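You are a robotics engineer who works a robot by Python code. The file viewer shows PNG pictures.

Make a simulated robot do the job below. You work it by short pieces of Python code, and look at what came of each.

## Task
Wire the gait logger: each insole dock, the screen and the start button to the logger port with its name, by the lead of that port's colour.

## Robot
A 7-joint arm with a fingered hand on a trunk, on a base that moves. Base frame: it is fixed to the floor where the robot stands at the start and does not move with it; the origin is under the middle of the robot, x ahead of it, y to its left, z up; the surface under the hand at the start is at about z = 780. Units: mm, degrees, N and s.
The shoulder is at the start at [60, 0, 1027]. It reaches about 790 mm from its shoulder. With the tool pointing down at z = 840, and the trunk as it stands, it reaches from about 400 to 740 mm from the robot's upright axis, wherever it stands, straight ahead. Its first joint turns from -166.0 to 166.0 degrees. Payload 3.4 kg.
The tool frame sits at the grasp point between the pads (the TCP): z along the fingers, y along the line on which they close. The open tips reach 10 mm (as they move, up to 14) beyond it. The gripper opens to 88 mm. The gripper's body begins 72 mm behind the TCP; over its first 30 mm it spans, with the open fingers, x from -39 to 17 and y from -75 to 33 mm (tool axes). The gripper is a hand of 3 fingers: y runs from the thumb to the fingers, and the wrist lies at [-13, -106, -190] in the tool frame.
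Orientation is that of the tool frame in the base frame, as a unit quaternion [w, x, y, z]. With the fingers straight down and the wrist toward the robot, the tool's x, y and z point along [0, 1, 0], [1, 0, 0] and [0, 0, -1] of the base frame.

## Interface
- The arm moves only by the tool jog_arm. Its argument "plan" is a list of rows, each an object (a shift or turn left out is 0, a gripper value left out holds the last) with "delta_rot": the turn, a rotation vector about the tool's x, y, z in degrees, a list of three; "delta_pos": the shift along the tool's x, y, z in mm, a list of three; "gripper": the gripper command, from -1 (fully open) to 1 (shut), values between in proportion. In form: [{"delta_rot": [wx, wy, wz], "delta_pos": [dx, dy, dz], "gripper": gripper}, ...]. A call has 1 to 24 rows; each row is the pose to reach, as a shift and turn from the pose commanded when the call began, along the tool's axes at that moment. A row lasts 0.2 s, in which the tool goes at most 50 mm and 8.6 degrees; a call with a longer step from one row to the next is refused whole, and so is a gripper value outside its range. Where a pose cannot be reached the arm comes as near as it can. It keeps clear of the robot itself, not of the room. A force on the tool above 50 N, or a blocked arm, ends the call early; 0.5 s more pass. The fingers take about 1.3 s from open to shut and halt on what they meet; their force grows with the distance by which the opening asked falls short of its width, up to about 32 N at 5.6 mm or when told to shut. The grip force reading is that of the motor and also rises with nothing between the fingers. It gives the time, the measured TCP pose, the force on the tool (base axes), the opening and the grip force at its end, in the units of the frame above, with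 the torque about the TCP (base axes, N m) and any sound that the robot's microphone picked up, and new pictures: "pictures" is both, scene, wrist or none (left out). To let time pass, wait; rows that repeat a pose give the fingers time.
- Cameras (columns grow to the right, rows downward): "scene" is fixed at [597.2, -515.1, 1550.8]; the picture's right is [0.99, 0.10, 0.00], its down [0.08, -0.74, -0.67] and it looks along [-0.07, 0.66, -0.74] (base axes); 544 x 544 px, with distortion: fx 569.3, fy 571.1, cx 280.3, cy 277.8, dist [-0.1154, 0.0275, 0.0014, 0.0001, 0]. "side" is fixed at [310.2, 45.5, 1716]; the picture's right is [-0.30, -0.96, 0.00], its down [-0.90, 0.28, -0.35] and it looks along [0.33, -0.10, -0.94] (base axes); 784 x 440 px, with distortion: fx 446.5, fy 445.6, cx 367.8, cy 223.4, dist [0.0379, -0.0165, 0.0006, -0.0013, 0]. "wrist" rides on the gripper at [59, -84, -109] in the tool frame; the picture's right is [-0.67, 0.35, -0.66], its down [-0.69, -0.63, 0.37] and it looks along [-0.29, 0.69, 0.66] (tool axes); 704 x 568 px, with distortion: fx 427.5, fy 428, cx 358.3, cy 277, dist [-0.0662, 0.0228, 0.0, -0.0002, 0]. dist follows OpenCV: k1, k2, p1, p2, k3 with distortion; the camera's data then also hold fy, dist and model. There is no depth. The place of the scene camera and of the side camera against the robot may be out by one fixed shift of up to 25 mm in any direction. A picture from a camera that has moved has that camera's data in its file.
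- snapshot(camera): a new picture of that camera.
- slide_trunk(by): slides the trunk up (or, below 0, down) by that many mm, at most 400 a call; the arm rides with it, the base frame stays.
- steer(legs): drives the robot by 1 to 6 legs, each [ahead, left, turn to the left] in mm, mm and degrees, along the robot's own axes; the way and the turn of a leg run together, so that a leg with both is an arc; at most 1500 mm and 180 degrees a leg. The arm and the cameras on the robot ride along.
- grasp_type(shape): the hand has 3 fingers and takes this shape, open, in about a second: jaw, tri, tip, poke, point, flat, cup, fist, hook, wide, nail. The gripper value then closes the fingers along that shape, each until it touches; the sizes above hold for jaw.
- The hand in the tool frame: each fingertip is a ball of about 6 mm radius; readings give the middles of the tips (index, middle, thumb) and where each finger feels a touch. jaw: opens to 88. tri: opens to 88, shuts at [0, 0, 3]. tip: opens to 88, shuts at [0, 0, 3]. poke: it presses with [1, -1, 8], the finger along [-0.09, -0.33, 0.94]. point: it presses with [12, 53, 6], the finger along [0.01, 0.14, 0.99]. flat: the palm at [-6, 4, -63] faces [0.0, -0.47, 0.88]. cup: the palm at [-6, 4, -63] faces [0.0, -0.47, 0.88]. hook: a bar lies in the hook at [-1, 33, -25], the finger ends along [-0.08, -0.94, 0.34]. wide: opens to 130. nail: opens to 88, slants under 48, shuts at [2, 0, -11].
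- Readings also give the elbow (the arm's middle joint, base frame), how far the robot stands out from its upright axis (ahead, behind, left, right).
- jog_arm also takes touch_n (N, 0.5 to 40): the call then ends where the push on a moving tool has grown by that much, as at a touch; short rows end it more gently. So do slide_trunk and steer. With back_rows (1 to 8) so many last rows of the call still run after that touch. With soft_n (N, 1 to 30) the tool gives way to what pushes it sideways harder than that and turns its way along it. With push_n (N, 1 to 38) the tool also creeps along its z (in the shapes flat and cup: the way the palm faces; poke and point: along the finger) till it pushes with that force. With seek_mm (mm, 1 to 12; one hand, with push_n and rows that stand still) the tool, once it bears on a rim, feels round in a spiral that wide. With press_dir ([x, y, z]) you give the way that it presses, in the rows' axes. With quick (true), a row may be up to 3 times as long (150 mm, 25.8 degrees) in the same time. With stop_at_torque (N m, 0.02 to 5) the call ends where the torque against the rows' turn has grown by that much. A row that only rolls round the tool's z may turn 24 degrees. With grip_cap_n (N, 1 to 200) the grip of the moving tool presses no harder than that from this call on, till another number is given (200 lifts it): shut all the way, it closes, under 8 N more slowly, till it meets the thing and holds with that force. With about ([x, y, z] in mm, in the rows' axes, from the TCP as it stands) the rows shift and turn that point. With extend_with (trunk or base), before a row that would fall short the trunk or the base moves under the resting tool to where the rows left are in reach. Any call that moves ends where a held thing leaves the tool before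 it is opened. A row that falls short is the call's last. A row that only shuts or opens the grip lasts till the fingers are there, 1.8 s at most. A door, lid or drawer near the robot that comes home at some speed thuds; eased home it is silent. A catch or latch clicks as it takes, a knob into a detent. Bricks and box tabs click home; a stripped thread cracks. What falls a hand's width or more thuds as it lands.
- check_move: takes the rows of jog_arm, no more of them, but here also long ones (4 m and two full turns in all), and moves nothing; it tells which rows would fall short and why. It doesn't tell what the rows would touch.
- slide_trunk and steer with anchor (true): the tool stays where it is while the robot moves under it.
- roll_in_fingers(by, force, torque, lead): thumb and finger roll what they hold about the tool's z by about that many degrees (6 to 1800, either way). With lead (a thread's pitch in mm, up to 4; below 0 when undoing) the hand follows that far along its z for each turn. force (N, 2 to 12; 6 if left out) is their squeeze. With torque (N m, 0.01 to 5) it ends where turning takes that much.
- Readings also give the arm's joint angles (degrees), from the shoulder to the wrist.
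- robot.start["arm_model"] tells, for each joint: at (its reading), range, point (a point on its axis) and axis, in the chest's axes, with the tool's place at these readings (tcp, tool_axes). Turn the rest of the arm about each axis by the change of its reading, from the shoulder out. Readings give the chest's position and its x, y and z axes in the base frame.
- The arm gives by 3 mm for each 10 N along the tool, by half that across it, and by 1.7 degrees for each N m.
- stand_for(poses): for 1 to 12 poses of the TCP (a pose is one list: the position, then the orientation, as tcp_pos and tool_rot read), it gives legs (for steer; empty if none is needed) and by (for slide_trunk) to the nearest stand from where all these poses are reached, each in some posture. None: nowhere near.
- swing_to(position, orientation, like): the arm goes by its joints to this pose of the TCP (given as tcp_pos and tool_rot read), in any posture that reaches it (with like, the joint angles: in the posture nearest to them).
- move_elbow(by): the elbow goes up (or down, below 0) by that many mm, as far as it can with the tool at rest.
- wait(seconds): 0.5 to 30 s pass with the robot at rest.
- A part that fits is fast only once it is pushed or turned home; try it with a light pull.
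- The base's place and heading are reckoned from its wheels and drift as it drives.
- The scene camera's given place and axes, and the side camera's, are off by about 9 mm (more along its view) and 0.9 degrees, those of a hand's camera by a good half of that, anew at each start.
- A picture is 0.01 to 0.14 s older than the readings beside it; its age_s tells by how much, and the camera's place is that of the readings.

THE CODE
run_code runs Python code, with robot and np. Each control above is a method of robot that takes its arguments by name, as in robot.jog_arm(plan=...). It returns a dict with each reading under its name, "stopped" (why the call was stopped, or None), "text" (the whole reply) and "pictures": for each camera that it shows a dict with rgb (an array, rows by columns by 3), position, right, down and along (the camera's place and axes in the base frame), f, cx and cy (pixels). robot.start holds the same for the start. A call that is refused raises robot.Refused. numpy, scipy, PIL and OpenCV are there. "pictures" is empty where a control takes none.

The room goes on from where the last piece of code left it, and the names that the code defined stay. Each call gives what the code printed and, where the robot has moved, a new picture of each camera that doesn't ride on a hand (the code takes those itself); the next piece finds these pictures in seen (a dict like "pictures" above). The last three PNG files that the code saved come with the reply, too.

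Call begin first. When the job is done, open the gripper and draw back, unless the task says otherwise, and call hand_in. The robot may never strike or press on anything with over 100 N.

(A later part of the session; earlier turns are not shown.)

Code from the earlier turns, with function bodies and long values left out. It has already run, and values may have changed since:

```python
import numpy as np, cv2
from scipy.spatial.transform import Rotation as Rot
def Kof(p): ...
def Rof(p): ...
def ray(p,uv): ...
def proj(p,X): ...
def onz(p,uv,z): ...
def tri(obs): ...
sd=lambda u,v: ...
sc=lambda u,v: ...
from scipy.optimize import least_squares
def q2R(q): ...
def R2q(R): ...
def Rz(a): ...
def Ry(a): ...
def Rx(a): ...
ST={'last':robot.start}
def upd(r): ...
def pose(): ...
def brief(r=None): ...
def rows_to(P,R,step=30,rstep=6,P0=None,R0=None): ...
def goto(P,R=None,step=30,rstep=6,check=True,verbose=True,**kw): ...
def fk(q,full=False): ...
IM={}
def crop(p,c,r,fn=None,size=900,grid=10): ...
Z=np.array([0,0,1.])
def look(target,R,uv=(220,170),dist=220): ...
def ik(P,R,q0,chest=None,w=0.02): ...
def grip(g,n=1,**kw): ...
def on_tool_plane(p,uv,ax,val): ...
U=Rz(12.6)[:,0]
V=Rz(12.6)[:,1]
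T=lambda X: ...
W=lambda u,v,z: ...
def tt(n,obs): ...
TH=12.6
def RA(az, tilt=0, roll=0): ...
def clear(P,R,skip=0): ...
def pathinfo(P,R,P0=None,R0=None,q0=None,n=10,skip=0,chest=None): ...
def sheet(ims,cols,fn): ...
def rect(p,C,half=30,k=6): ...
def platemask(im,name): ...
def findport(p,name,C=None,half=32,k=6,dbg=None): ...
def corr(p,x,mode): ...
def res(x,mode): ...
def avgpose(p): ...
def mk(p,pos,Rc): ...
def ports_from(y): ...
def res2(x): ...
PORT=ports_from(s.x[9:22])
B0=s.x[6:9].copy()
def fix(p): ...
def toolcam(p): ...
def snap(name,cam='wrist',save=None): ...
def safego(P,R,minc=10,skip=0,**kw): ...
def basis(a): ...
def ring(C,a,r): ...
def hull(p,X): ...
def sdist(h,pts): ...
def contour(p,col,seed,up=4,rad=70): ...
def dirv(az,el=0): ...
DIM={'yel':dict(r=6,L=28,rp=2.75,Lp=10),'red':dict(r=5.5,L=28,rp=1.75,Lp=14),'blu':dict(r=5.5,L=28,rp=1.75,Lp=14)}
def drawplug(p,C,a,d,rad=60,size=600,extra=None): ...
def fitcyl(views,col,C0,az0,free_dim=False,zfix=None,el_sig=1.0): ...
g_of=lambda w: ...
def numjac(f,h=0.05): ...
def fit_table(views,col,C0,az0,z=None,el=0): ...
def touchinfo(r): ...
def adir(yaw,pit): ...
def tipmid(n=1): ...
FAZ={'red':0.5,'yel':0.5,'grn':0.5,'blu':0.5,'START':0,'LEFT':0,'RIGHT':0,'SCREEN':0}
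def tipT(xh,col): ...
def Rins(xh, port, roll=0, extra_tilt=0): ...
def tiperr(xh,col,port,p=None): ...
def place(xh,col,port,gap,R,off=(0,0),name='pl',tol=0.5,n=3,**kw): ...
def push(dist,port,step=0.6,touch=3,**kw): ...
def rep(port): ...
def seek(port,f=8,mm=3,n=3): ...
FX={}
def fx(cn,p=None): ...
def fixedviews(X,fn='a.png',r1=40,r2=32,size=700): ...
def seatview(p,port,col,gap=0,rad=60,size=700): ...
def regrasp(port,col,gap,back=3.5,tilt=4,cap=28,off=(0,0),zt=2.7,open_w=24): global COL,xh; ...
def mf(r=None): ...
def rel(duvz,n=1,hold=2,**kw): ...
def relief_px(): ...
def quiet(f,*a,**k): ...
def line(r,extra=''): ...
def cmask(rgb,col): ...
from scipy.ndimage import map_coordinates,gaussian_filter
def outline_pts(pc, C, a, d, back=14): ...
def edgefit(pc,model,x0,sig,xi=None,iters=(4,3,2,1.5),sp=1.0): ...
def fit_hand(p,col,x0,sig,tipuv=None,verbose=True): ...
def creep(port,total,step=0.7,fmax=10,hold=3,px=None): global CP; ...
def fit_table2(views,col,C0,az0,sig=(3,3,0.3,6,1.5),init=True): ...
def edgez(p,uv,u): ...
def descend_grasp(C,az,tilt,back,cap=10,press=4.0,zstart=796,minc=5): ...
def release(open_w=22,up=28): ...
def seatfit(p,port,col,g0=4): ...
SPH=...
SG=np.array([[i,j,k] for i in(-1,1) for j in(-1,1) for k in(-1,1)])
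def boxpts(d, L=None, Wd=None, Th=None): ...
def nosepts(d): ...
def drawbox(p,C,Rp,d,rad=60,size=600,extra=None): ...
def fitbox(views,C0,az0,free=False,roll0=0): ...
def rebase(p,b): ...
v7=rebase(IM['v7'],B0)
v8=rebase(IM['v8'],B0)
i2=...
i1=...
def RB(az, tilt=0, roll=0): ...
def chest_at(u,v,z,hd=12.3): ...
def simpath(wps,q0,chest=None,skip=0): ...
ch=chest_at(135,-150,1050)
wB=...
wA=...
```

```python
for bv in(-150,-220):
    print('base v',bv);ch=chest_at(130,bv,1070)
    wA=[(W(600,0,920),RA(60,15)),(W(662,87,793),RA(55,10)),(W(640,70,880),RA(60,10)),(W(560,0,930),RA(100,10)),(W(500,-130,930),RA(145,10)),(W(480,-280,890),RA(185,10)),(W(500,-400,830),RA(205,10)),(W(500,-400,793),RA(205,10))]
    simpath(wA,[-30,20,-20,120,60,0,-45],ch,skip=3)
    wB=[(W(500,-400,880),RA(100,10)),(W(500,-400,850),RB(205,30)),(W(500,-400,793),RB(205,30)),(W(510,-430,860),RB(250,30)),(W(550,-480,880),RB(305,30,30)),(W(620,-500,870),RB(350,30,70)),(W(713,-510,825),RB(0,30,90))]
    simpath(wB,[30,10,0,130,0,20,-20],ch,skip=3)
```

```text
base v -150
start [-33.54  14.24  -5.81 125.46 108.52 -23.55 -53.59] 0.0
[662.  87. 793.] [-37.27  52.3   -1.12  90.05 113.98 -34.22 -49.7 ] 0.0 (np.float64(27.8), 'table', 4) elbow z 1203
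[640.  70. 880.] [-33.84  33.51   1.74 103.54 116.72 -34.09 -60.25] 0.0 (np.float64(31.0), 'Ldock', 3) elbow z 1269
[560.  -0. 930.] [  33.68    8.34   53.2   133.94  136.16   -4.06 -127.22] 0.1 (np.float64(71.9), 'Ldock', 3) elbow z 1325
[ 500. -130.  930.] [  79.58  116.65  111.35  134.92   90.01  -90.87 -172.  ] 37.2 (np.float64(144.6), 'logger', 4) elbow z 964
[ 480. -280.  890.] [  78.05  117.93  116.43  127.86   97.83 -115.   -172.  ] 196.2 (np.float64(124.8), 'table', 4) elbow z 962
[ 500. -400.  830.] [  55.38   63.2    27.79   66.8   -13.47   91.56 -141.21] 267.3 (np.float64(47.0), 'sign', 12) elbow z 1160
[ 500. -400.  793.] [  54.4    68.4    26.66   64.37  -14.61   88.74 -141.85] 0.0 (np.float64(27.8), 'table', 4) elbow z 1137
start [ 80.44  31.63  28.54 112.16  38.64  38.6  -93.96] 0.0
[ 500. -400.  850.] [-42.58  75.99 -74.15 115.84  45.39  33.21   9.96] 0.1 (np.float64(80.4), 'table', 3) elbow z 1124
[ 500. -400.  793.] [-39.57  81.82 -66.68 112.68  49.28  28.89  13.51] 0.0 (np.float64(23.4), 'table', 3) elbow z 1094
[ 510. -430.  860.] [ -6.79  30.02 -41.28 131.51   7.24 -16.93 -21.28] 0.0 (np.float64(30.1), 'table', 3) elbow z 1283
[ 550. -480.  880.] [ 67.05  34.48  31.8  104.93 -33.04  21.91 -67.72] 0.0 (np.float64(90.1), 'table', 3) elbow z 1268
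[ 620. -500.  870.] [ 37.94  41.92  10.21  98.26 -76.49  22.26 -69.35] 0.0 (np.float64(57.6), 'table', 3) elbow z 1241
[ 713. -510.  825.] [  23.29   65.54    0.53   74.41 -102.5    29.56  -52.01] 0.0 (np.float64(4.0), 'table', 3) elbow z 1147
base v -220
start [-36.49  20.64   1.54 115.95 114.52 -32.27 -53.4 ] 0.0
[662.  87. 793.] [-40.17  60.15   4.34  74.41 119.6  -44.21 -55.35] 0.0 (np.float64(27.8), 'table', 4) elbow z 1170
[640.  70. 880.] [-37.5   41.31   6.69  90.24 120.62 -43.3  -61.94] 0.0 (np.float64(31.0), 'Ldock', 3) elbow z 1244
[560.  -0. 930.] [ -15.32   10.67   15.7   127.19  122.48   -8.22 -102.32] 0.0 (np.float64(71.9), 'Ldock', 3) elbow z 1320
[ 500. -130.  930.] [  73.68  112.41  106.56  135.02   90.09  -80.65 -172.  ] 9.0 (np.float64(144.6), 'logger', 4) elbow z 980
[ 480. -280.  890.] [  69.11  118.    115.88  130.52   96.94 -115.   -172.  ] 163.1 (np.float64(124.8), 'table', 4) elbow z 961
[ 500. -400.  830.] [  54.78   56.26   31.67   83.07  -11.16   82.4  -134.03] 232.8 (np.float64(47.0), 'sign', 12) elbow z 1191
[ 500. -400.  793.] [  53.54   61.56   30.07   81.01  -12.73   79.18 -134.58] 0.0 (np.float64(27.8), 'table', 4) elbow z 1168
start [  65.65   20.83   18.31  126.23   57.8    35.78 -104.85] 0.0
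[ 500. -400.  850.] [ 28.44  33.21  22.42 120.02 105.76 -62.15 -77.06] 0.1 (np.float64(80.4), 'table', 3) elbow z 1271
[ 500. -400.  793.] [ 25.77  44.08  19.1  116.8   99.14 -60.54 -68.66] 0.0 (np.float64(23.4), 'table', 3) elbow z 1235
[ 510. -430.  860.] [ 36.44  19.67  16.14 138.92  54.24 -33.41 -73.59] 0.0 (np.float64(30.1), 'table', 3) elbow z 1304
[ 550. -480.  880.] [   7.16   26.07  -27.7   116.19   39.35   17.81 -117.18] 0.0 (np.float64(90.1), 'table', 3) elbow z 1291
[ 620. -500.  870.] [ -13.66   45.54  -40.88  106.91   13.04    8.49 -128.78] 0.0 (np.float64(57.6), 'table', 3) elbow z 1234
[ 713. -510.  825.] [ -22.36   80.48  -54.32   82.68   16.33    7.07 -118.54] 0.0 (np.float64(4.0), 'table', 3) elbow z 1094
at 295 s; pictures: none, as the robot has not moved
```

```python
for bv,zc in((-180,1025),):
    ch=chest_at(120,bv,zc)
    wA=[(W(610,20,900),RA(55,10)),(W(662,87,793),RA(55,10)),(W(640,70,880),RA(60,10)),(W(590,-20,930),RA(110,10)),(W(550,-130,940),RA(150,10)),(W(510,-270,900),RA(185,10)),(W(500,-400,830),RA(205,10)),(W(500,-400,793),RA(205,10))]
    simpath(wA,[-35,25,0,105,-60,30,125],ch,skip=3)
    wB=[(W(540,-400,900),RA(205,10)),(W(560,-400,930),RA(120,0)),(W(540,-400,900),RB(230,15)),(W(500,-400,850),RB(205,30)),(W(500,-400,793),RB(205,30)),(W(530,-430,860),RB(250,30)),(W(570,-480,880),RB(305,30,30)),(W(620,-500,870),RB(350,30,70)),(W(713,-510,825),RB(0,30,90))]
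    simpath(wB,[53,55,30,81,-12,79,-134],ch,skip=3)
    wA=[(W(610,20,900),RA(55,10)),(W(680,50,792),RA(55,25)),(W(650,-50,880),RA(40,25)),(W(640,-200,880),RA(5,25,60)),(W(709,-204,825),RA(0,25,90))]
    simpath(wA,[-35,25,0,105,-60,30,125],ch,skip=3)
```

```text
start [-33.74  21.32   2.18 108.12 -53.72  41.34 112.59] 0.0
[662.  87. 793.] [-37.84  49.92   1.1   83.63 -57.22  40.72 119.63] 0.0 (np.float64(27.8), 'table', 4) elbow z 1167
[640.  70. 880.] [-34.29  32.34   4.4   95.37 -54.14  41.47 109.23] 0.0 (np.float64(31.0), 'Ldock', 3) elbow z 1227
[590. -20. 930.] [ 45.16  16.71  64.73 120.06 -11.21  16.17   6.38] 0.0 (np.float64(69.3), 'Ldock', 3) elbow z 1270
[ 550. -130.  940.] [ 77.12  50.11  87.8  112.97 -18.99  49.63 -44.14] 0.0 (np.float64(113.8), 'logger', 4) elbow z 1191
[ 510. -270.  900.] [ 79.29  65.82  81.62  96.62 -28.45  84.85 -83.89] 0.0 (np.float64(96.8), 'counter', 12) elbow z 1127
[ 500. -400.  830.] [  73.01   76.48   71.21   72.55  -43.48  103.35 -116.83] 0.0 (np.float64(47.0), 'sign', 12) elbow z 1075
[ 500. -400.  793.] [  72.05   80.11   68.64   71.67  -45.97  100.21 -118.26] 0.0 (np.float64(27.8), 'table', 4) elbow z 1058
start [  48.81   57.03   31.89   55.49   -8.73  107.11 -133.64] 0.0
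[ 560. -400.  930.] [ 69.12  23.96  30.55 100.75  30.64  50.29 -90.56] 0.0 (np.float64(42.0), 'counter', 12) elbow z 1251
[ 540. -400.  900.] [ 10.76   9.84 -11.58 123.96 -58.7   24.34  63.14] 0.0 (np.float64(135.0), 'table', 3) elbow z 1276
[ 500. -400.  850.] [  2.79  26.2  -12.06 116.44 -57.9   50.39  84.58] 0.0 (np.float64(80.4), 'table', 3) elbow z 1244
[ 500. -400.  793.] [  1.98  36.23 -12.87 115.09 -61.64  45.11  93.51] 0.0 (np.float64(23.4), 'table', 3) elbow z 1216
[ 530. -430.  860.] [   6.62   16.72  -19.61  129.42 -113.02   16.99   94.08] 0.0 (np.float64(30.1), 'table', 3) elbow z 1265
[ 570. -480.  880.] [  -1.4    33.03  -44.12  102.34 -134.58  -33.05   60.72] 0.0 (np.float64(90.1), 'table', 3) elbow z 1230
[ 620. -500.  870.] [  -9.92   43.54  -44.56  100.39 -156.88  -16.12   36.13] 0.0 (np.float64(57.6), 'table', 3) elbow z 1197
[ 713. -510.  825.] [ -15.54   74.78  -54.42   79.11 -156.42   -9.45   45.9 ] 0.0 (np.float64(4.0), 'table', 3) elbow z 1074
start [-33.74  21.32   2.18 108.12 -53.72  41.34 112.59] 0.0
[680.  50. 792.] [-42.24  45.42 -13.27  98.72 -83.82  17.79 156.87] 0.0 (np.float64(15.2), 'Ldock', 3) elbow z 1184
[650. -50. 880.] [-36.94  22.81 -13.09 115.39 -69.96  26.92 144.74] 0.0 (np.float64(18.8), 'Ldock', 3) elbow z 1252
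[ 640. -200.  880.] [ 44.67  29.86  32.33 107.46  17.18  36.34  73.48] 0.0 (np.float64(54.4), 'logger', 3) elbow z 1237
[ 709. -204.  825.] [47.76 65.15 36.54 79.   27.   49.11 66.38] 0.0 (np.float64(4.0), 'table', 3) elbow z 1110
at 295 s; pictures: none, as the robot has not moved
```

```python
safego(W(540,40,970),RA(55,10))
r=upd(robot.steer(legs=[[10,-200,0]]));brief();print(r['robot x, y, heading'],T(np.r_[r['robot x, y, heading'][:2],0]))
r=upd(robot.slide_trunk(by=-25));print(r['chest position'])
P=W(530,-100,990);R=RA(55,10)
safego(P,R)
q,e=ik(P,R,[-20,5,0,115,-60,35,115]);print(q,e)
r=upd(robot.swing_to(position=P.tolist(),orientation=R2q(R),like=q.tolist()));brief();print(r['chest position'],r['elbow'])
```

```text
t 297.1 tcp [518.7, 155.2, 970.2] F [-0.8, -0.3, -0.3] T [-0.01, 0.01, -0.02] w 24.3 ff 0.0 q [7.7, -9.4, 15.7, 136.1, 140.5, -24.7, -101.1]  
   err 1.7 mm 0.4 deg
t 298.8 tcp [570.8, -36.6, 968.7] F [-0.8, -0.3, 0.2] T [-0.01, -0.02, -0.01] w 24.3 ff 0.0 q [7.7, -9.5, 15.7, 136.1, 140.4, -24.7, -101.0]  
[157.1, -145.6, 12.2] [ 121.55 -176.36    0.  ]
[157.0, -148.0, 1027.3]
t 300.8 tcp [538.4, 19.1, 988.4] F [-0.5, -0.5, 0.0] T [-0.02, -0.01, 0.02] w 24.3 ff 0.0 q [0.3, -15.8, 21.4, 132.6, 147.0, -37.9, -97.9]  
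   err 2.0 mm 0.2 deg
[-27.39 -14.88  -3.32 132.5  -42.87  42.19  89.67] 0.011218879631535797
t 304.7 tcp [539.7, 17.7, 990.2] F [0.5, -0.8, 1.1] T [0.0, -0.05, 0.0] w 24.3 ff 0.0 q [-23.0, -14.7, 0.2, 132.0, -41.0, 41.6, 87.9]  
[156.2, -148.0, 1024.9] [187.2, -153.1, 1287.8]
at 305 s; pictures: scene, side
```

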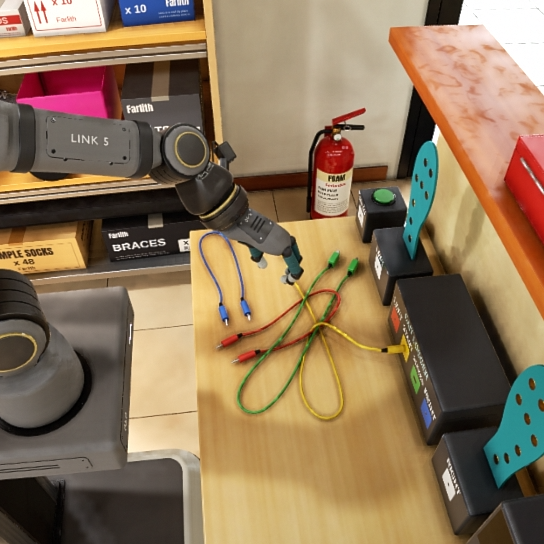

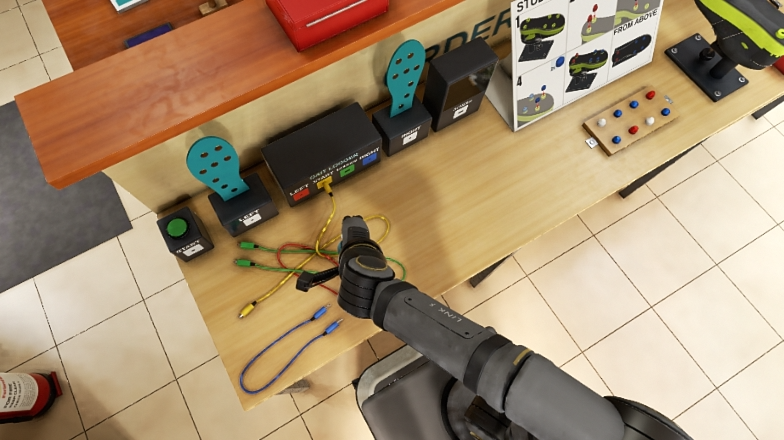

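```python
def register(views,use=None,apply=True):
    global PORT
    obs=[]
    for p in views:
        for n in (use or PORT):
            if n in FILLED: continue
            f=findport(p,n)
            if f is None or f['A']<1000 or np.abs(f['off']).max()>1.0: continue
            d=PORT[n]-p['position']
            if abs(d@U)/np.linalg.norm(d)<0.25: continue
            obs.append((p,n,f['uv']))
    c0=PORT['grn'].copy()
    tr=lambda X,x:Rz(x[3])@(X-c0)+c0+x[:3]
    ids=sorted({id(p) for p,_,_ in obs})
    def f(x):
        nu=x[4:].reshape(-1,6);o=[]
        for p,n,uv in obs:
            k=nu[ids.index(id(p))];q=mk(p,p['position']+k[:3],Rot.from_rotvec(k[3:],degrees=True).as_matrix()@Rof(p));o+=list((proj(q,tr(PORT[n],x))-uv)/0.4)
        return np.r_[o,nu[:,:3].ravel()/0.45,nu[:,3:].ravel()/0.05,x[2]/0.4]
    s=least_squares(f,np.zeros(4+6*len(ids)),loss='soft_l1');x=s.x
    print('shift',T(x[:3]),'turn %.2f'%x[3],'obs',[n for _,n,_ in obs],'res',np.round(s.fun[:2*len(obs)]*0.4,1))
    if apply:
        for n in PORT: PORT[n]=tr(PORT[n],x);FAZ[n]+=x[3]
        for k in FX: FX[k]=mk(FX[k],tr(FX[k]['position'],x),Rof(FX[k])@Rz(x[3]).T)
    return lambda X:tr(X,x)
FILLED={'yel'}
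vs=[]
for P,R in [(W(600,-300,900),RA(60,15)),(W(620,-450,890),RA(55,15)),(W(640,-540,880),RA(80,10)),(W(620,-470,860),RA(30,20)),(W(600,-60,900),RA(55,15)),(W(635,30,850),RA(60,20))]:
    quiet(safego,P,R);vs.append(snap('r%d'%len(vs)));print(ST['last']['joint angles'])
sheet([cv2.resize(p['rgb'],(470,379)) for p in vs],3,'a.png')
tr=register(vs)
for p in vs: print([(n,T(f['X'])-T(PORT[n])) for n in PORT if n not in FILLED for f in [findport(p,n)] if f and f['A']>1000])
```

```text
[9.1, 10.1, -13.5, 125.4, 59.1, 10.5, -42.2]
[25.0, 28.4, -17.1, 102.3, 62.2, 24.6, -49.8]
[39.5, 52.0, -15.0, 63.4, 54.6, 51.4, -63.6]
[22.9, 31.1, -16.1, 106.0, 72.0, 7.4, -36.1]
[-7.1, 11.6, 17.2, 124.1, 112.0, -29.4, -60.0]
[-16.7, 29.3, 16.6, 111.9, 93.7, -30.0, -38.9]
shift [-0.43 -0.   -0.13] turn -0.00 obs ['grn', 'blu', 'RIGHT', 'RIGHT', 'SCREEN', 'RIGHT', 'SCREEN', 'SCREEN', 'red', 'LEFT', 'LEFT'] res [-0.1 -0.  -0.1 -0.  -0.1  0.1 -0.1 -0.2  0.2  0.1  0.1 -0.   0.1  0.1 -0.2  0.   0.3  0.2 -0.1 -0.1 -0.  -0. ]
[('grn', array([ 0.  , -0.84,  0.49])), ('blu', array([ 0. , -0.8,  0.5])), ('RIGHT', array([ 0.  , -0.65,  0.68]))]
[('RIGHT', array([ 0.  ,  0.11, -0.65])), ('SCREEN', array([-0.  ,  0.26, -0.47]))]
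[('RIGHT', array([ 0.  ,  1.03, -0.15])), ('SCREEN', array([-0.  ,  1.03, -0.03]))]
[('SCREEN', array([-0.  , -0.87, -0.18]))]
[('red', array([0.  , 0.76, 0.33])), ('LEFT', array([0.  , 0.31, 0.12]))]
[('LEFT', array([ 0.  , -0.07, -0.11]))]
at 318 s; pictures: scene, side, a.png
```

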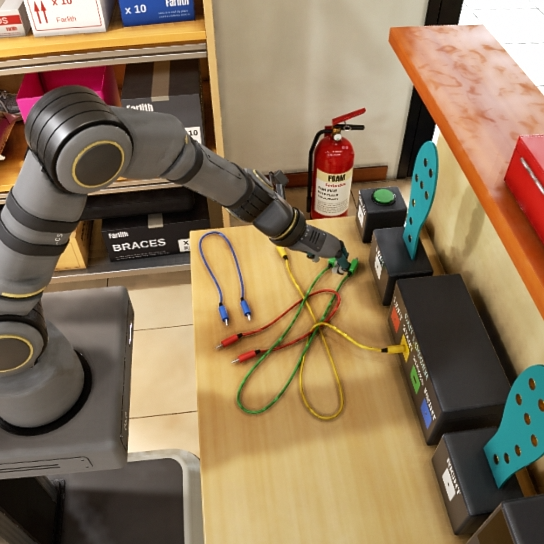

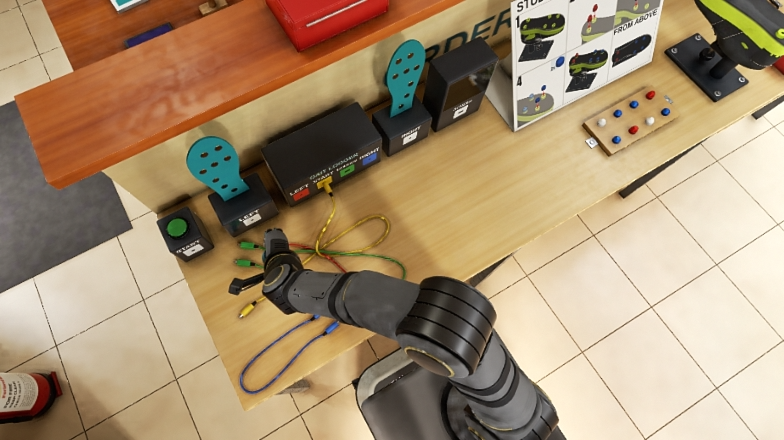

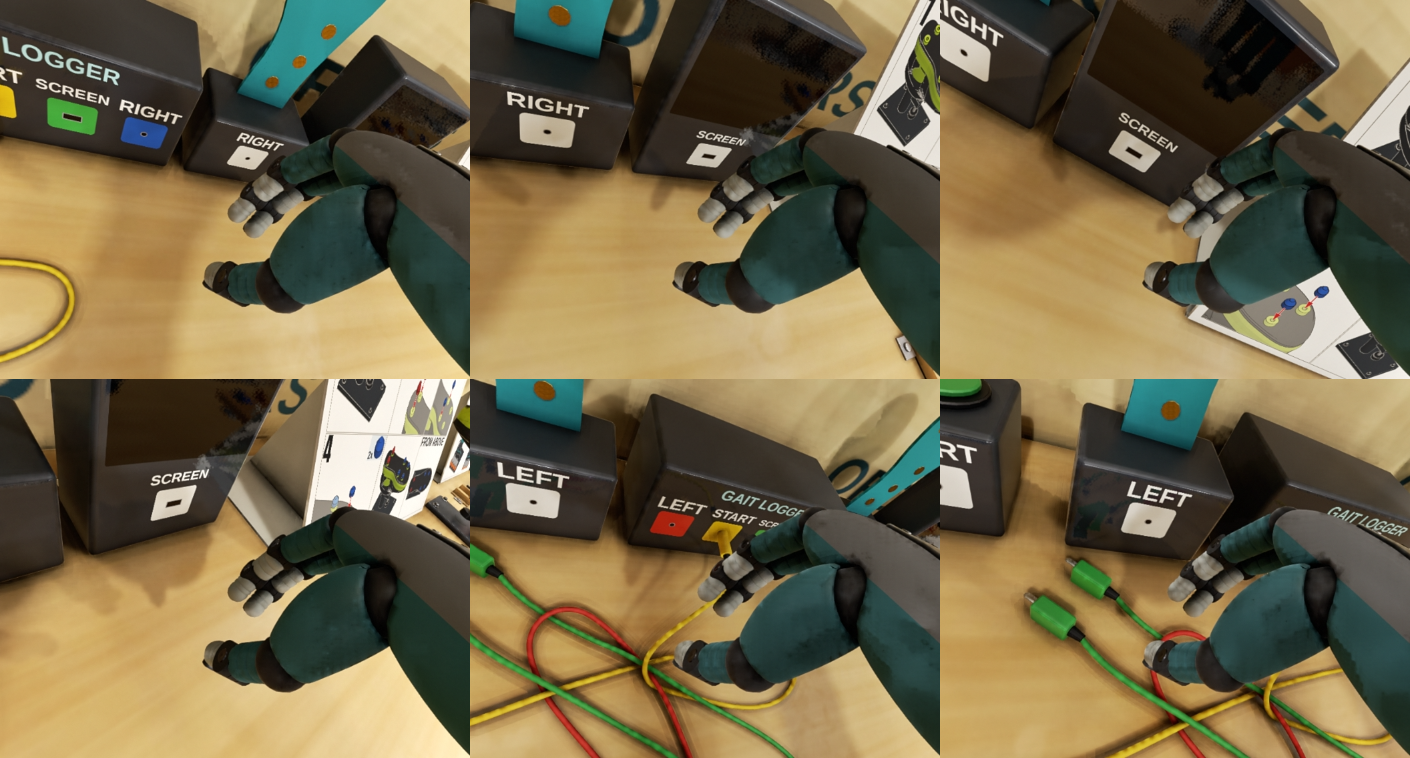

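```python
def faceaz(p,n):
    f=findport(p,n)
    if not f or f['A']<1050 or np.abs(f['off']).max()>1: return None
    k=8;half=24;im=rect(p,f['X'],half,k).astype(float);im=gaussian_filter(im,(3,2,0));out=[]
    for sg in(1,-1):
        P=[]
        for v in np.arange(-12,12.1,1.0):
            c=int((half+v)*k);r0=int((half-sg*16.2-3)*k);col=im[r0:r0+6*k,c];g=np.linalg.norm(np.gradient(col,axis=0),axis=1);g=np.clip(g-0.5*g.max(),0,None);rr=r0+(g*np.arange(len(g))).sum()/g.sum()
            X=f['X']-((c+.5)/k-half)*V-((rr+.5)/k-half)*Z;o=p['position'];P.append(X)
        P=np.array(P);zm=P[:,2].mean();Q=o+(P-o)*((zm-o[2])/(P[:,2]-o[2]))[:,None];Q=np.array([T(q) for q in Q])
        out.append(-np.degrees(np.arctan(np.polyfit(Q[:,1],Q[:,0],1)[0])))
    return np.mean(out)
for n in PORT:
    r=[faceaz(IM[k],n) for k in ['r0','r1','r2','r3','r4','r5','ga','gb','y_a','y_b','y_c','o1','c0','c1','c3','t1','t2','v1','v2','v5','v8']]
    r=[x for x in r if x is not None];print(n,np.round(r,1),np.median(r) if r else None)
P=W(530,-100,990);R=RA(55,10)
safego(W(600,0,920),R);safego(P,R)
q,e=ik(P,R,[-20,5,0,115,-60,35,115])
r=upd(robot.swing_to(position=P.tolist(),orientation=R2q(R),like=q.tolist()));brief()
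```

```text
red [0.6 0.6 0.2 0.5 0.5 0.6 0.6 0.5 0.7] 0.5707337177095559
yel [-0.   0.8  0.6  0.6  0.6  0.7  0.7] 0.5925846523048326
grn [0.6 1.5 0.6 0.6 0.6 1.1 0.7] 0.6464010553152041
blu [0.5 0.3 0.6] 0.5362814720858913
START [0.2 1.  0.8 0.7 0.7] 0.7335197188435916
LEFT [0.7 0.3 0.3 0.4 0.5 0.6 0.6 0.7 0.7] 0.5848081046609758
RIGHT [0.7 0.6 0.5 0.6 0.4 0.7] 0.5895953958265654
SCREEN [ 0.7  0.5  0.4 -3.6  0.6] 0.5079624091114033
t 319.2 tcp [584.7, 129.3, 920.4] F [0.0, 0.0, -0.2] T [0.01, 0.03, 0.01] w 24.3 ff 0.2 q [-11.4, 16.1, 24.0, 113.4, 120.8, -43.9, -67.0]  
   err 1.8 mm 0.5 deg
t 321.2 tcp [540.0, 17.8, 990.8] F [0.3, 0.3, 0.2] T [-0.03, -0.05, 0.02] w 24.3 ff 0.0 q [-4.4, -15.0, 16.8, 131.6, 145.5, -39.2, -97.5]  
   err 1.3 mm 0.3 deg
t 325.2 tcp [539.0, 18.0, 989.8] F [-0.6, 0.1, -0.5] T [0.0, 0.01, 0.0] w 24.3 ff 0.2 q [-24.8, -14.7, -1.5, 132.1, -41.5, 41.7, 88.2]
at 325 s; pictures: scene, side
```

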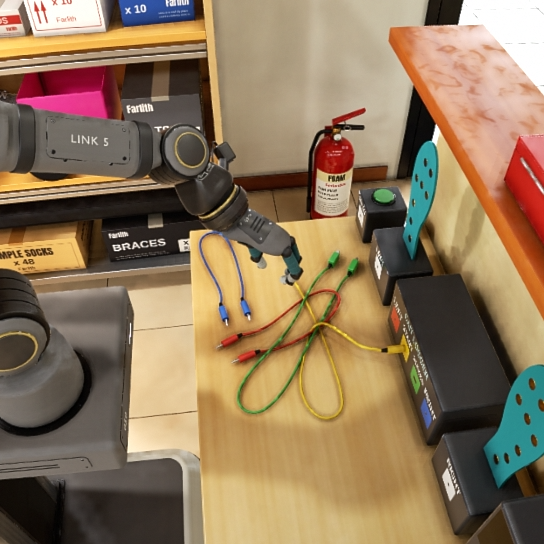

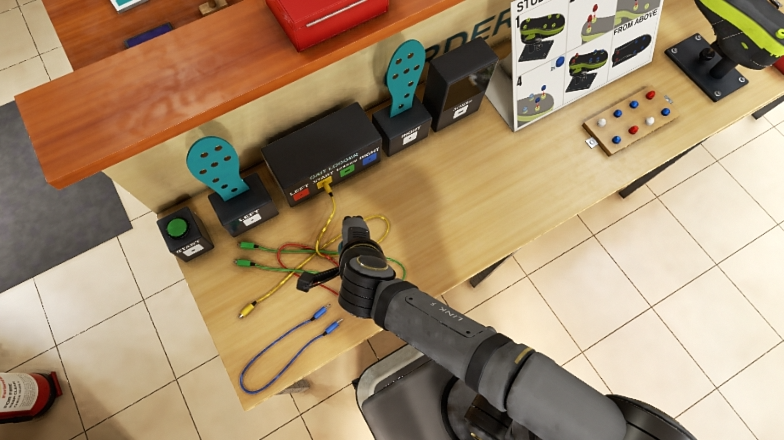

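```python
for n in FAZ: FAZ[n]=0.6
g2,i2=fitbox([(IM['r5'],(170,357))],W(663,89.3,788.85),55)
C=g2[:3];az=g2[3];a=dirv(az);Rg=RA(az,10)
grip(g_of(20))
safego(W(620,30,900),Rg)
safego(np.r_[(C-a*2)[:2],825],Rg)
p=snap('g');e=p['tcp']-(C-a*2);print(T(e))
goto(np.r_[(C-a*2)[:2],808],Rg,verbose=False)
p=snap('g',save='a.png');e=p['tcp']-np.r_[(C-a*2)[:2],793.7];print(T(e))
r=upd(robot.jog_arm(plan=[dict(delta_pos=(Rg.T@(-e*[1,1,i/8])).tolist()) for i in range(1,9)],touch_n=3));brief();touchinfo(r)
r=grip(1,grip_cap_n=12);touchinfo(r)
rel((0,0,35),n=6,hold=1)
p=snap('g3');crop(p,(330,345),75,'b.png')
```

```text
[663.38  89.32 788.85] [54.61 -0.01  1.16]
grip 0.55 w 22.2 ff 0.1 [[4.4, 16.2, 3.2], [-8.5, 16.2, 2.7], [-0.2, -16.4, 2.7]] F [0.0, -0.2, 0.7] 
t 328.7 tcp [597.8, 165.2, 898.6] F [0.1, -0.1, -1.1] T [-0.01, 0.01, -0.02] w 22.0 ff 0.1 q [-31.2, 24.1, 5.2, 104.4, -54.4, 43.4, 112.7]  
   err 1.7 mm 0.4 deg
t 330.0 tcp [628.2, 230.5, 827.6] F [0.3, 0.3, 0.2] T [-0.01, 0.02, -0.02] w 22.0 ff 0.0 q [-35.0, 45.4, 4.4, 84.5, -56.2, 43.9, 116.0]  
   err 2.8 mm 0.4 deg
[ 0.97  0.15 38.32]
[-0.74 -0.9  14.13]
t 332.8 tcp [628.2, 229.9, 792.9] F [-0.2, -0.2, -0.4] T [-0.03, 0.05, -0.02] w 22.0 ff 0.0 q [-36.9, 50.0, 1.9, 84.1, -58.9, 40.6, 121.6]  
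grip 1 w 9.6 ff 11.9 [[5.1, 9.6, 3.2], [-8.9, 10.0, 3.7], [0.1, -11.0, 1.7]] F [0.3, -0.1, 0.9] 
    touch: [[5.1, 5.7, 2.3], [-8.5, 5.8, 3.1], [0.3, -5.2, 1.8]]
[ 0  0 35] tcp [663.74  87.82 826.6 ] F [-0.23  0.36 -0.4 ] T [0. 0. 0.] w 8.5 
    touch: [[4.7, 5.7, 2.9], [-8.6, 6.0, 2.7], [0.1, -5.9, 1.8]]
at 336 s; pictures: scene, side, a.png, b.png
```

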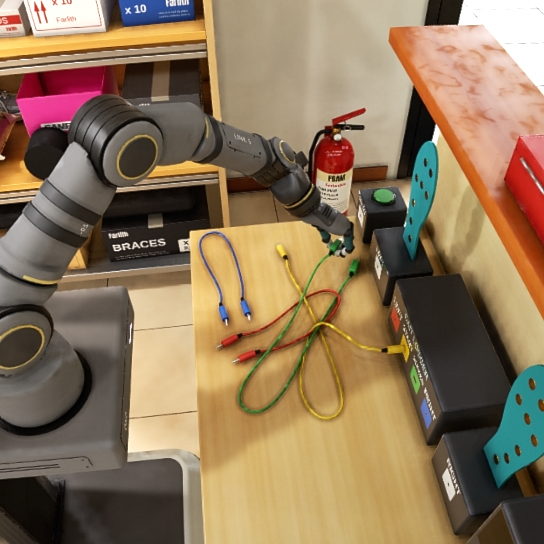

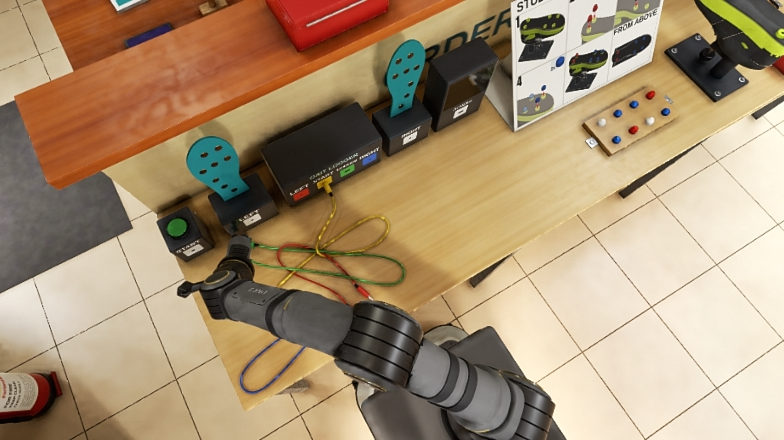

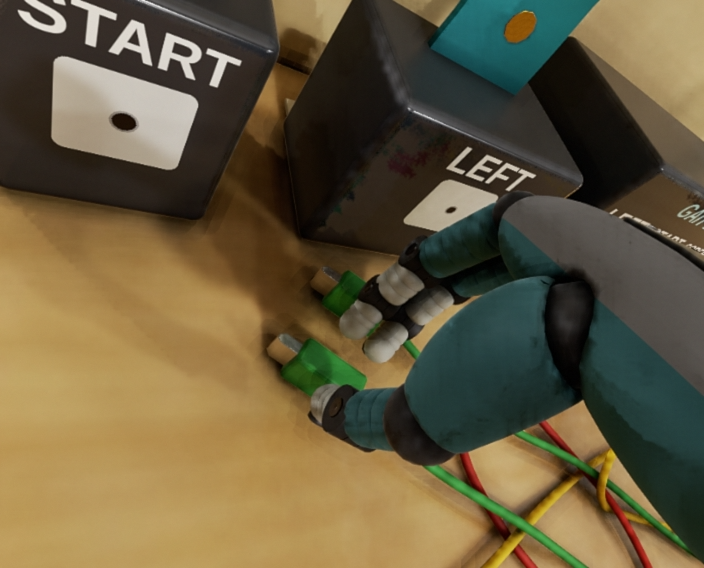

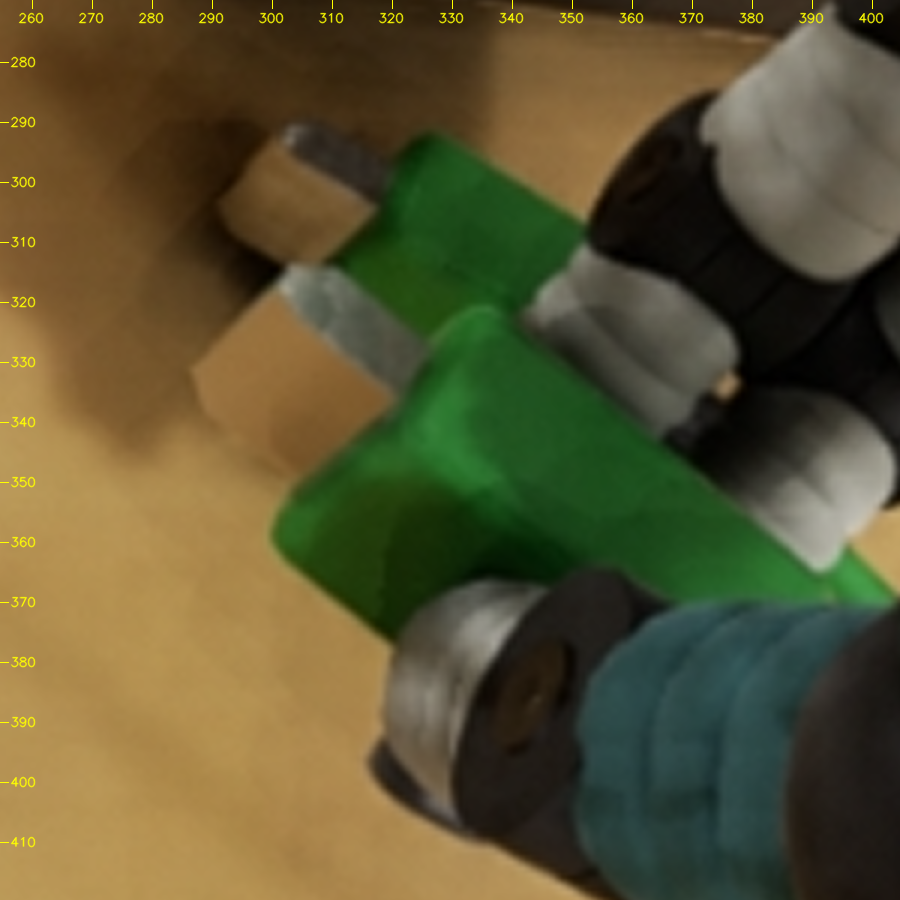

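```python
ims=[]
for P,R in [(W(640,70,880),RA(65,10)),(W(600,-20,930),RA(110,10)),(W(560,-130,940),RA(150,10))]:
    safego(P,R,step=20,rstep=5);ims.append(fx('scene')['rgb'][150:544,130:524])
sheet(ims,3,'a.png')
```

```text
t 336.9 tcp [608.7, 207.3, 881.8] F [0.1, -0.3, 0.1] T [0.0, 0.02, 0.02] w 8.4 ff 11.6 q [-31.4, 30.8, 5.9, 97.9, -55.6, 37.2, 105.4]  
   err 2.0 mm 0.4 deg
t 339.1 tcp [590.8, 111.9, 930.2] F [0.0, -1.4, -0.1] T [-0.02, 0.0, 0.01] w 8.5 ff 12.1 q [41.7, 18.2, 60.3, 118.1, -10.3, 16.0, 4.5]  
   err 1.1 mm 0.4 deg
t 342.1 tcp [575.1, -4.0, 940.7] F [0.3, -0.2, -0.2] T [0.02, 0.02, 0.01] w 8.5 ff 12.1 q [74.5, 49.4, 85.1, 110.1, -17.5, 50.4, -46.2]  
   err 1.0 mm 0.4 deg
at 342 s; pictures: scene, side, a.png
```

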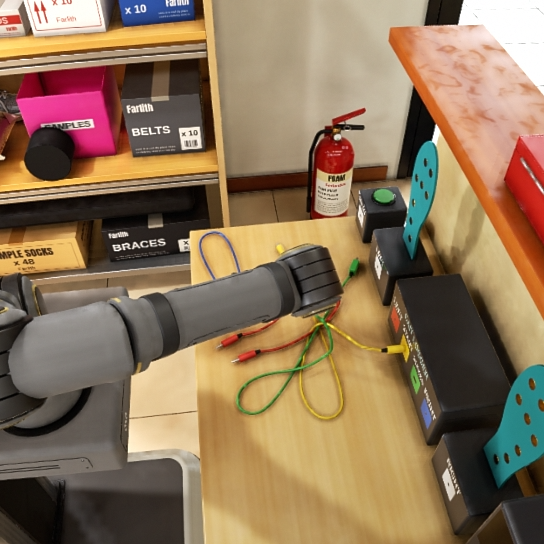

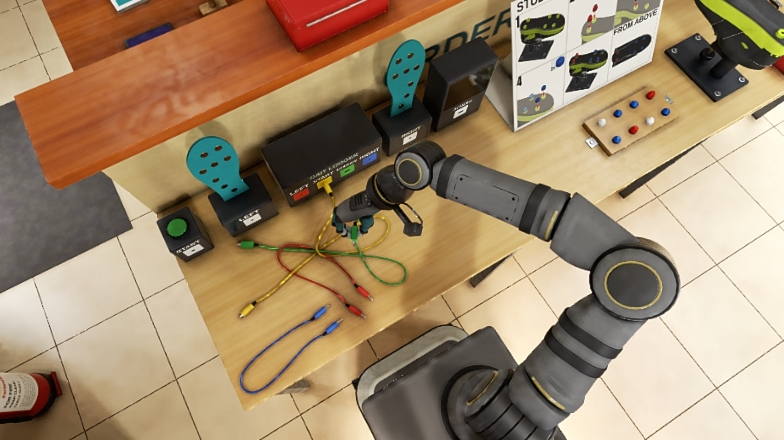

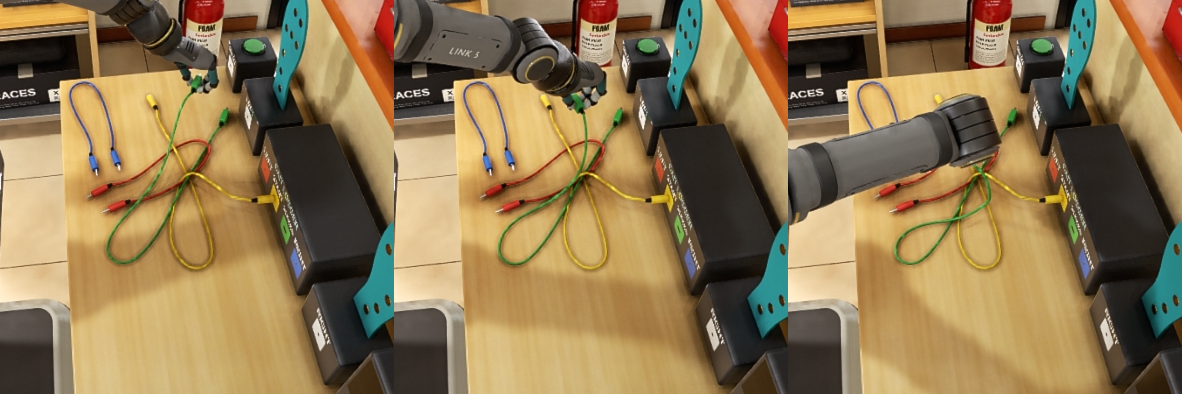

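```python
ims=[]
for P,R in [(W(510,-270,920),RA(185,10)),(W(490,-370,880),RA(205,10)),(W(500,-440,830),RA(212,10))]:
    safego(P,R,step=20,rstep=5);ims.append(fx('side')['rgb'][100:400,220:620])
sheet(ims,3,'a.png');snap('w',save='b.png');touchinfo(ST['last'])
```

```text
t 344.1 tcp [557.0, -153.4, 918.6] F [-0.4, 0.5, 0.0] T [-0.01, 0.0, 0.01] w 8.6 ff 12.9 q [79.8, 64.0, 82.6, 95.4, -26.4, 86.9, -84.2]  
   err 1.9 mm 0.2 deg
t 345.9 tcp [557.7, -253.0, 880.5] F [0.2, -0.6, 0.4] T [0.01, -0.01, 0.05] w 8.5 ff 12.1 q [77.6, 70.6, 76.6, 81.9, -38.5, 103.8, -110.3]  
   err 1.8 mm 0.3 deg
t 347.5 tcp [583.3, -321.0, 830.2] F [0.0, 0.5, -0.3] T [0.01, 0.01, -0.02] w 8.3 ff 12.0 q [67.4, 75.8, 64.0, 60.1, -44.3, 108.9, -131.8]  
   err 0.9 mm 0.3 deg
    touch: [[4.5, 5.9, 2.9], [-9.3, 4.5, 3.0], [1.3, -6.0, 1.7]]
at 347 s; pictures: scene, side, a.png, b.png
```

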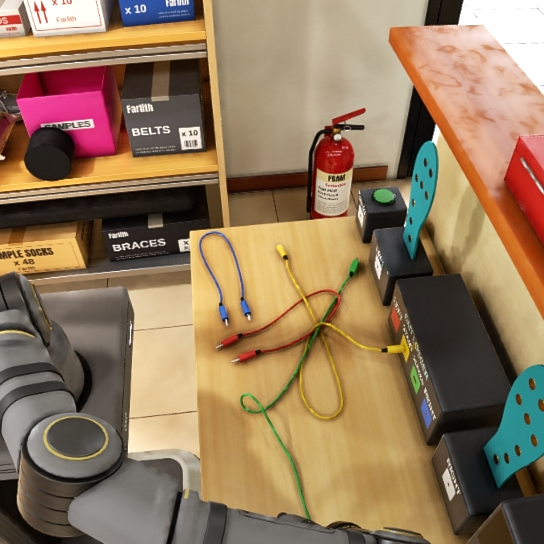

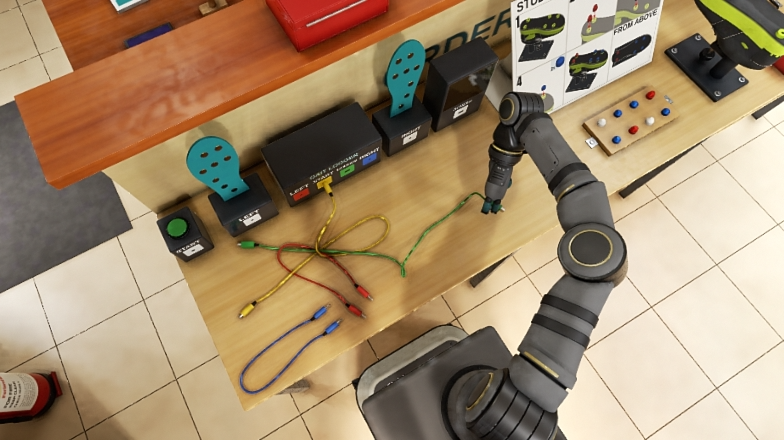

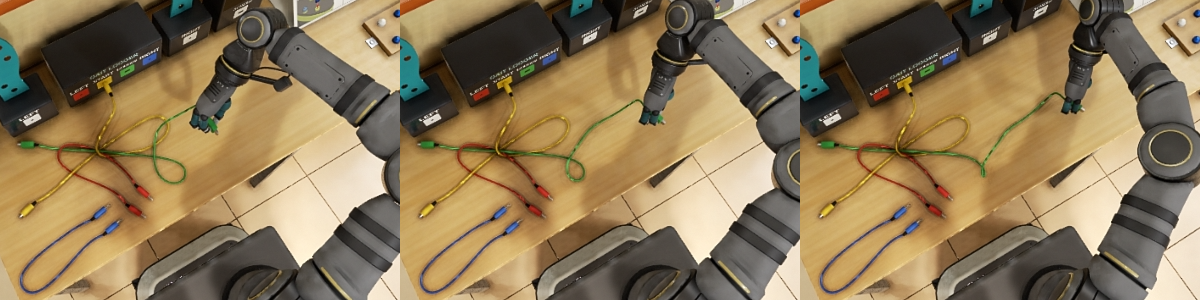

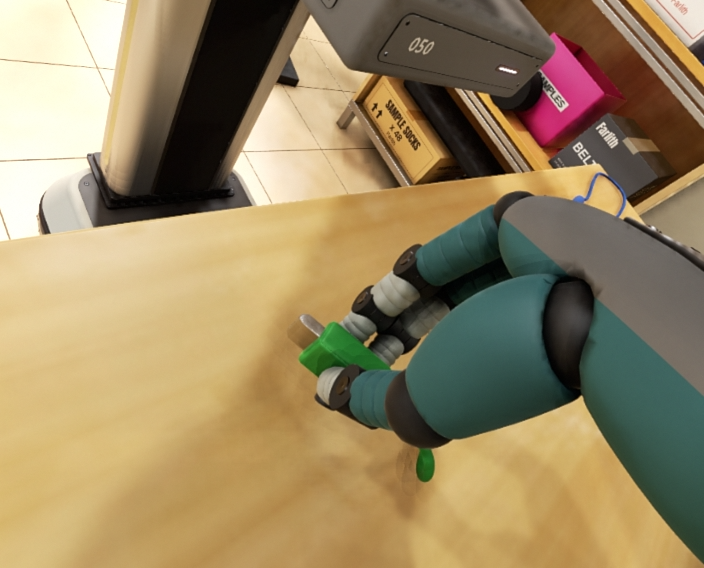

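```python
R=RA(214,10)
goto(W(505,-440,800),R,step=10)
r=goto(W(505,-440,790),R,step=1,touch_n=2.5)
for w in [12,16,24]: grip(g_of(w))
p=snap('w0');crop(p,(330,345),75,'a.png')
rel((0,0,40),n=5,hold=0)
p=snap('w1',save='b.png')
```

```text
t 348.7 tcp [590.0, -320.4, 798.6] F [0.5, 0.5, 0.4] T [0.01, -0.02, 0.0] w 8.7 ff 11.9 q [64.9, 79.0, 61.9, 57.7, -46.5, 106.9, -134.8]  
   err 2.2 mm 0.4 deg
t 351.4 tcp [589.4, -318.6, 791.9] F [0.8, -0.1, 2.5] T [0.01, 0.05, -0.02] w 8.9 ff 12.2 q [65.0, 79.5, 61.4, 58.0, -46.5, 105.8, -134.5] STOP: stopped in row 9: the force on the tool changed by as much as was asked; the commanded pose now lies on the row's line, as far along as the tool got
   err 2.1 mm 0.1 deg
grip 0.73 w 11.0 ff 0.0 [[4.6, 11.5, 3.5], [-9.5, 10.1, 3.0], [0.7, -11.6, 3.2]] F [-0.5, 0.2, 1.9] 
grip 0.64 w 17.5 ff 0.1 [[4.6, 13.0, 3.0], [-8.9, 13.0, 2.3], [-0.5, -13.7, 1.0]] F [0.3, 0.5, 0.2] 
grip 0.45 w 25.6 ff 0.0 [[4.9, 17.7, 3.6], [-9.8, 18.1, 2.0], [0.1, -17.9, 1.4]] F [-0.7, 0.6, -0.3] 
[ 0  0 40] tcp [ 504.88 -439.52  831.5 ] F [ 0.36  0.23 -0.4 ] T [ 0.03 -0.02  0.02] w 25.8
at 355 s; pictures: scene, side, a.png, b.png
```

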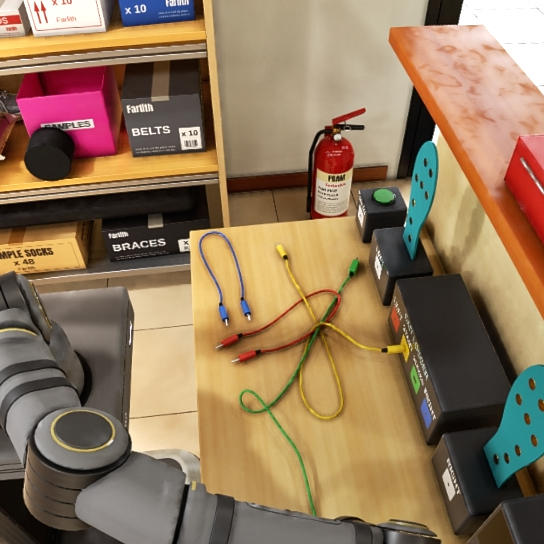

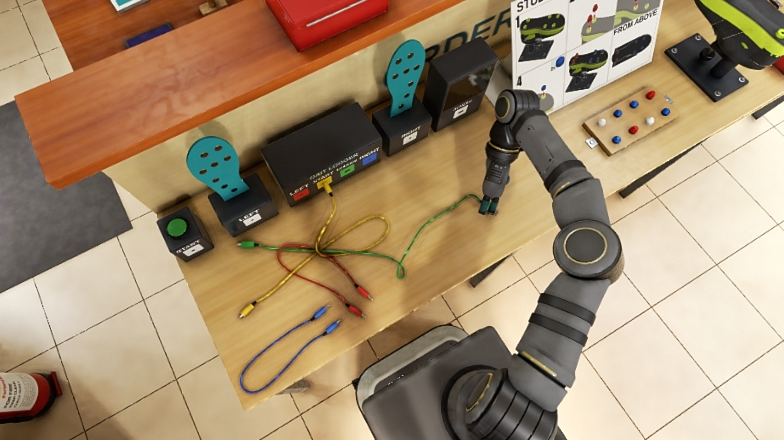

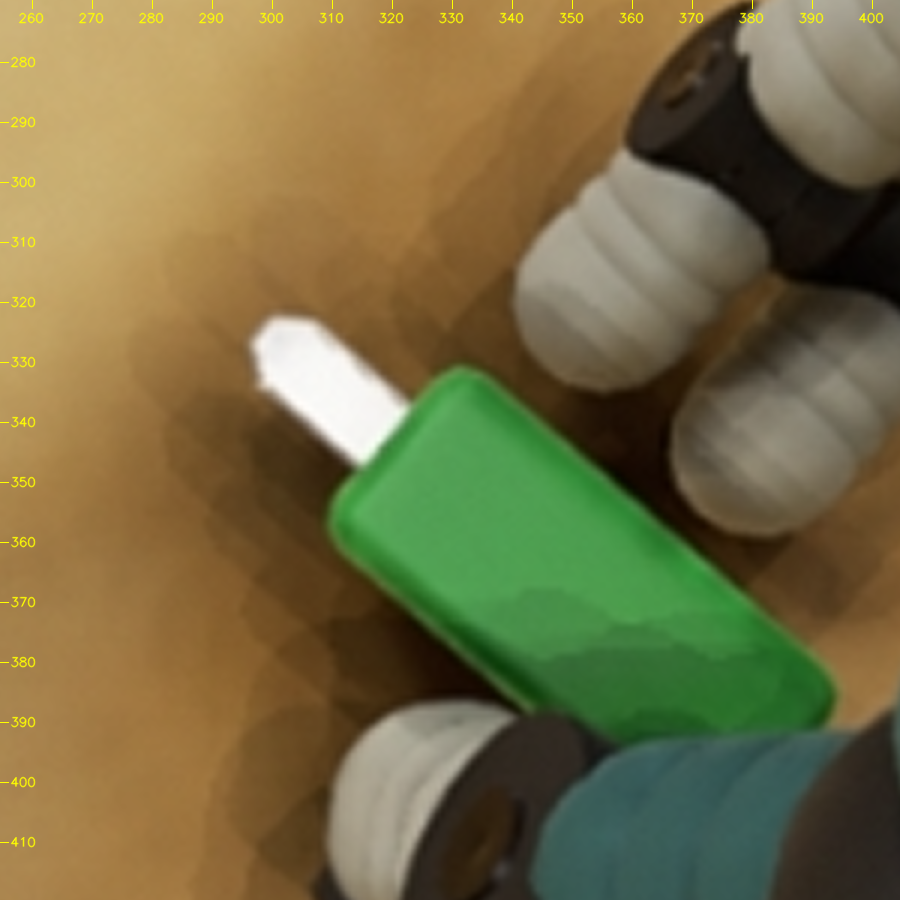

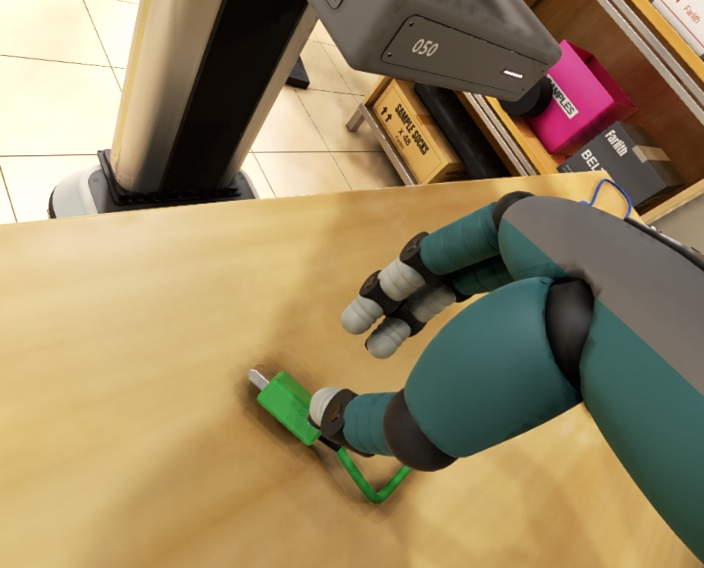

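```python
safego(W(520,-420,860),RA(190,10));pa=snap('w2',save='a.png')
safego(W(540,-440,870),RA(140,5));pb=snap('w3')
safego(W(530,-480,870),RA(100,0));pc_=snap('w4',save='b.png')
def fitbox2(views,x0,sig=(50,50,1,50,3,50)):
    d=DIM['grn'];x0=np.array(x0,float);cons=[contour(p,'grn',proj(p,x0[:3])) for p in views]
    RP=lambda x:Rz(TH+x[3])@Ry(-x[4])@Rx(x[5])
    def f(x):
        X=x[:3]+boxpts(d)@RP(x).T
        return np.r_[np.concatenate([sdist(hull(p,X),c) for p,c in zip(views,cons)]),(X[:,2].min()-780.3)*8,x[4]/1.0]
    s=least_squares(f,x0,numjac(f),loss='soft_l1',f_scale=2);s=least_squares(f,s.x,numjac(f),loss='cauchy',f_scale=0.7);x=s.x
    print(T(x[:3]),x[3:],'cost %.1f'%s.cost);return x,[drawbox(p,x[:3],RP(x),d,extra=c) for p,c in zip(views,cons)]
C0=onz(IM['w1'],(290,408),789)
x,ims=fitbox2([IM['w1'],pa,pb,pc_],np.r_[C0,214,0,-35]);sheet(ims,2,'c.png')
```

```text
t 356.4 tcp [598.9, -296.5, 860.1] F [0.4, -0.3, -0.2] T [0.0, -0.01, 0.02] w 25.8 ff 0.1 q [70.0, 71.6, 64.9, 62.0, -32.0, 102.1, -111.8]  
   err 0.2 mm 0.3 deg
t 358.6 tcp [623.4, -311.8, 871.2] F [-0.3, 0.2, 0.3] T [0.06, 0.0, -0.02] w 25.8 ff 0.1 q [89.0, 64.8, 67.5, 80.6, -21.2, 68.5, -79.0]  
   err 1.3 mm 0.5 deg
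t 360.4 tcp [620.9, -353.2, 869.6] F [0.4, -0.4, 0.7] T [-0.01, 0.02, 0.01] w 25.8 ff 0.0 q [102.1, 49.9, 64.2, 102.1, -18.0, 33.4, -52.5]  
   err 1.2 mm 0.4 deg
[ 507.86 -444.58  792.25] [202.54  -8.17 -47.34] cost 168.9
at 360 s; pictures: scene, side, a.png, b.png, c.png
```

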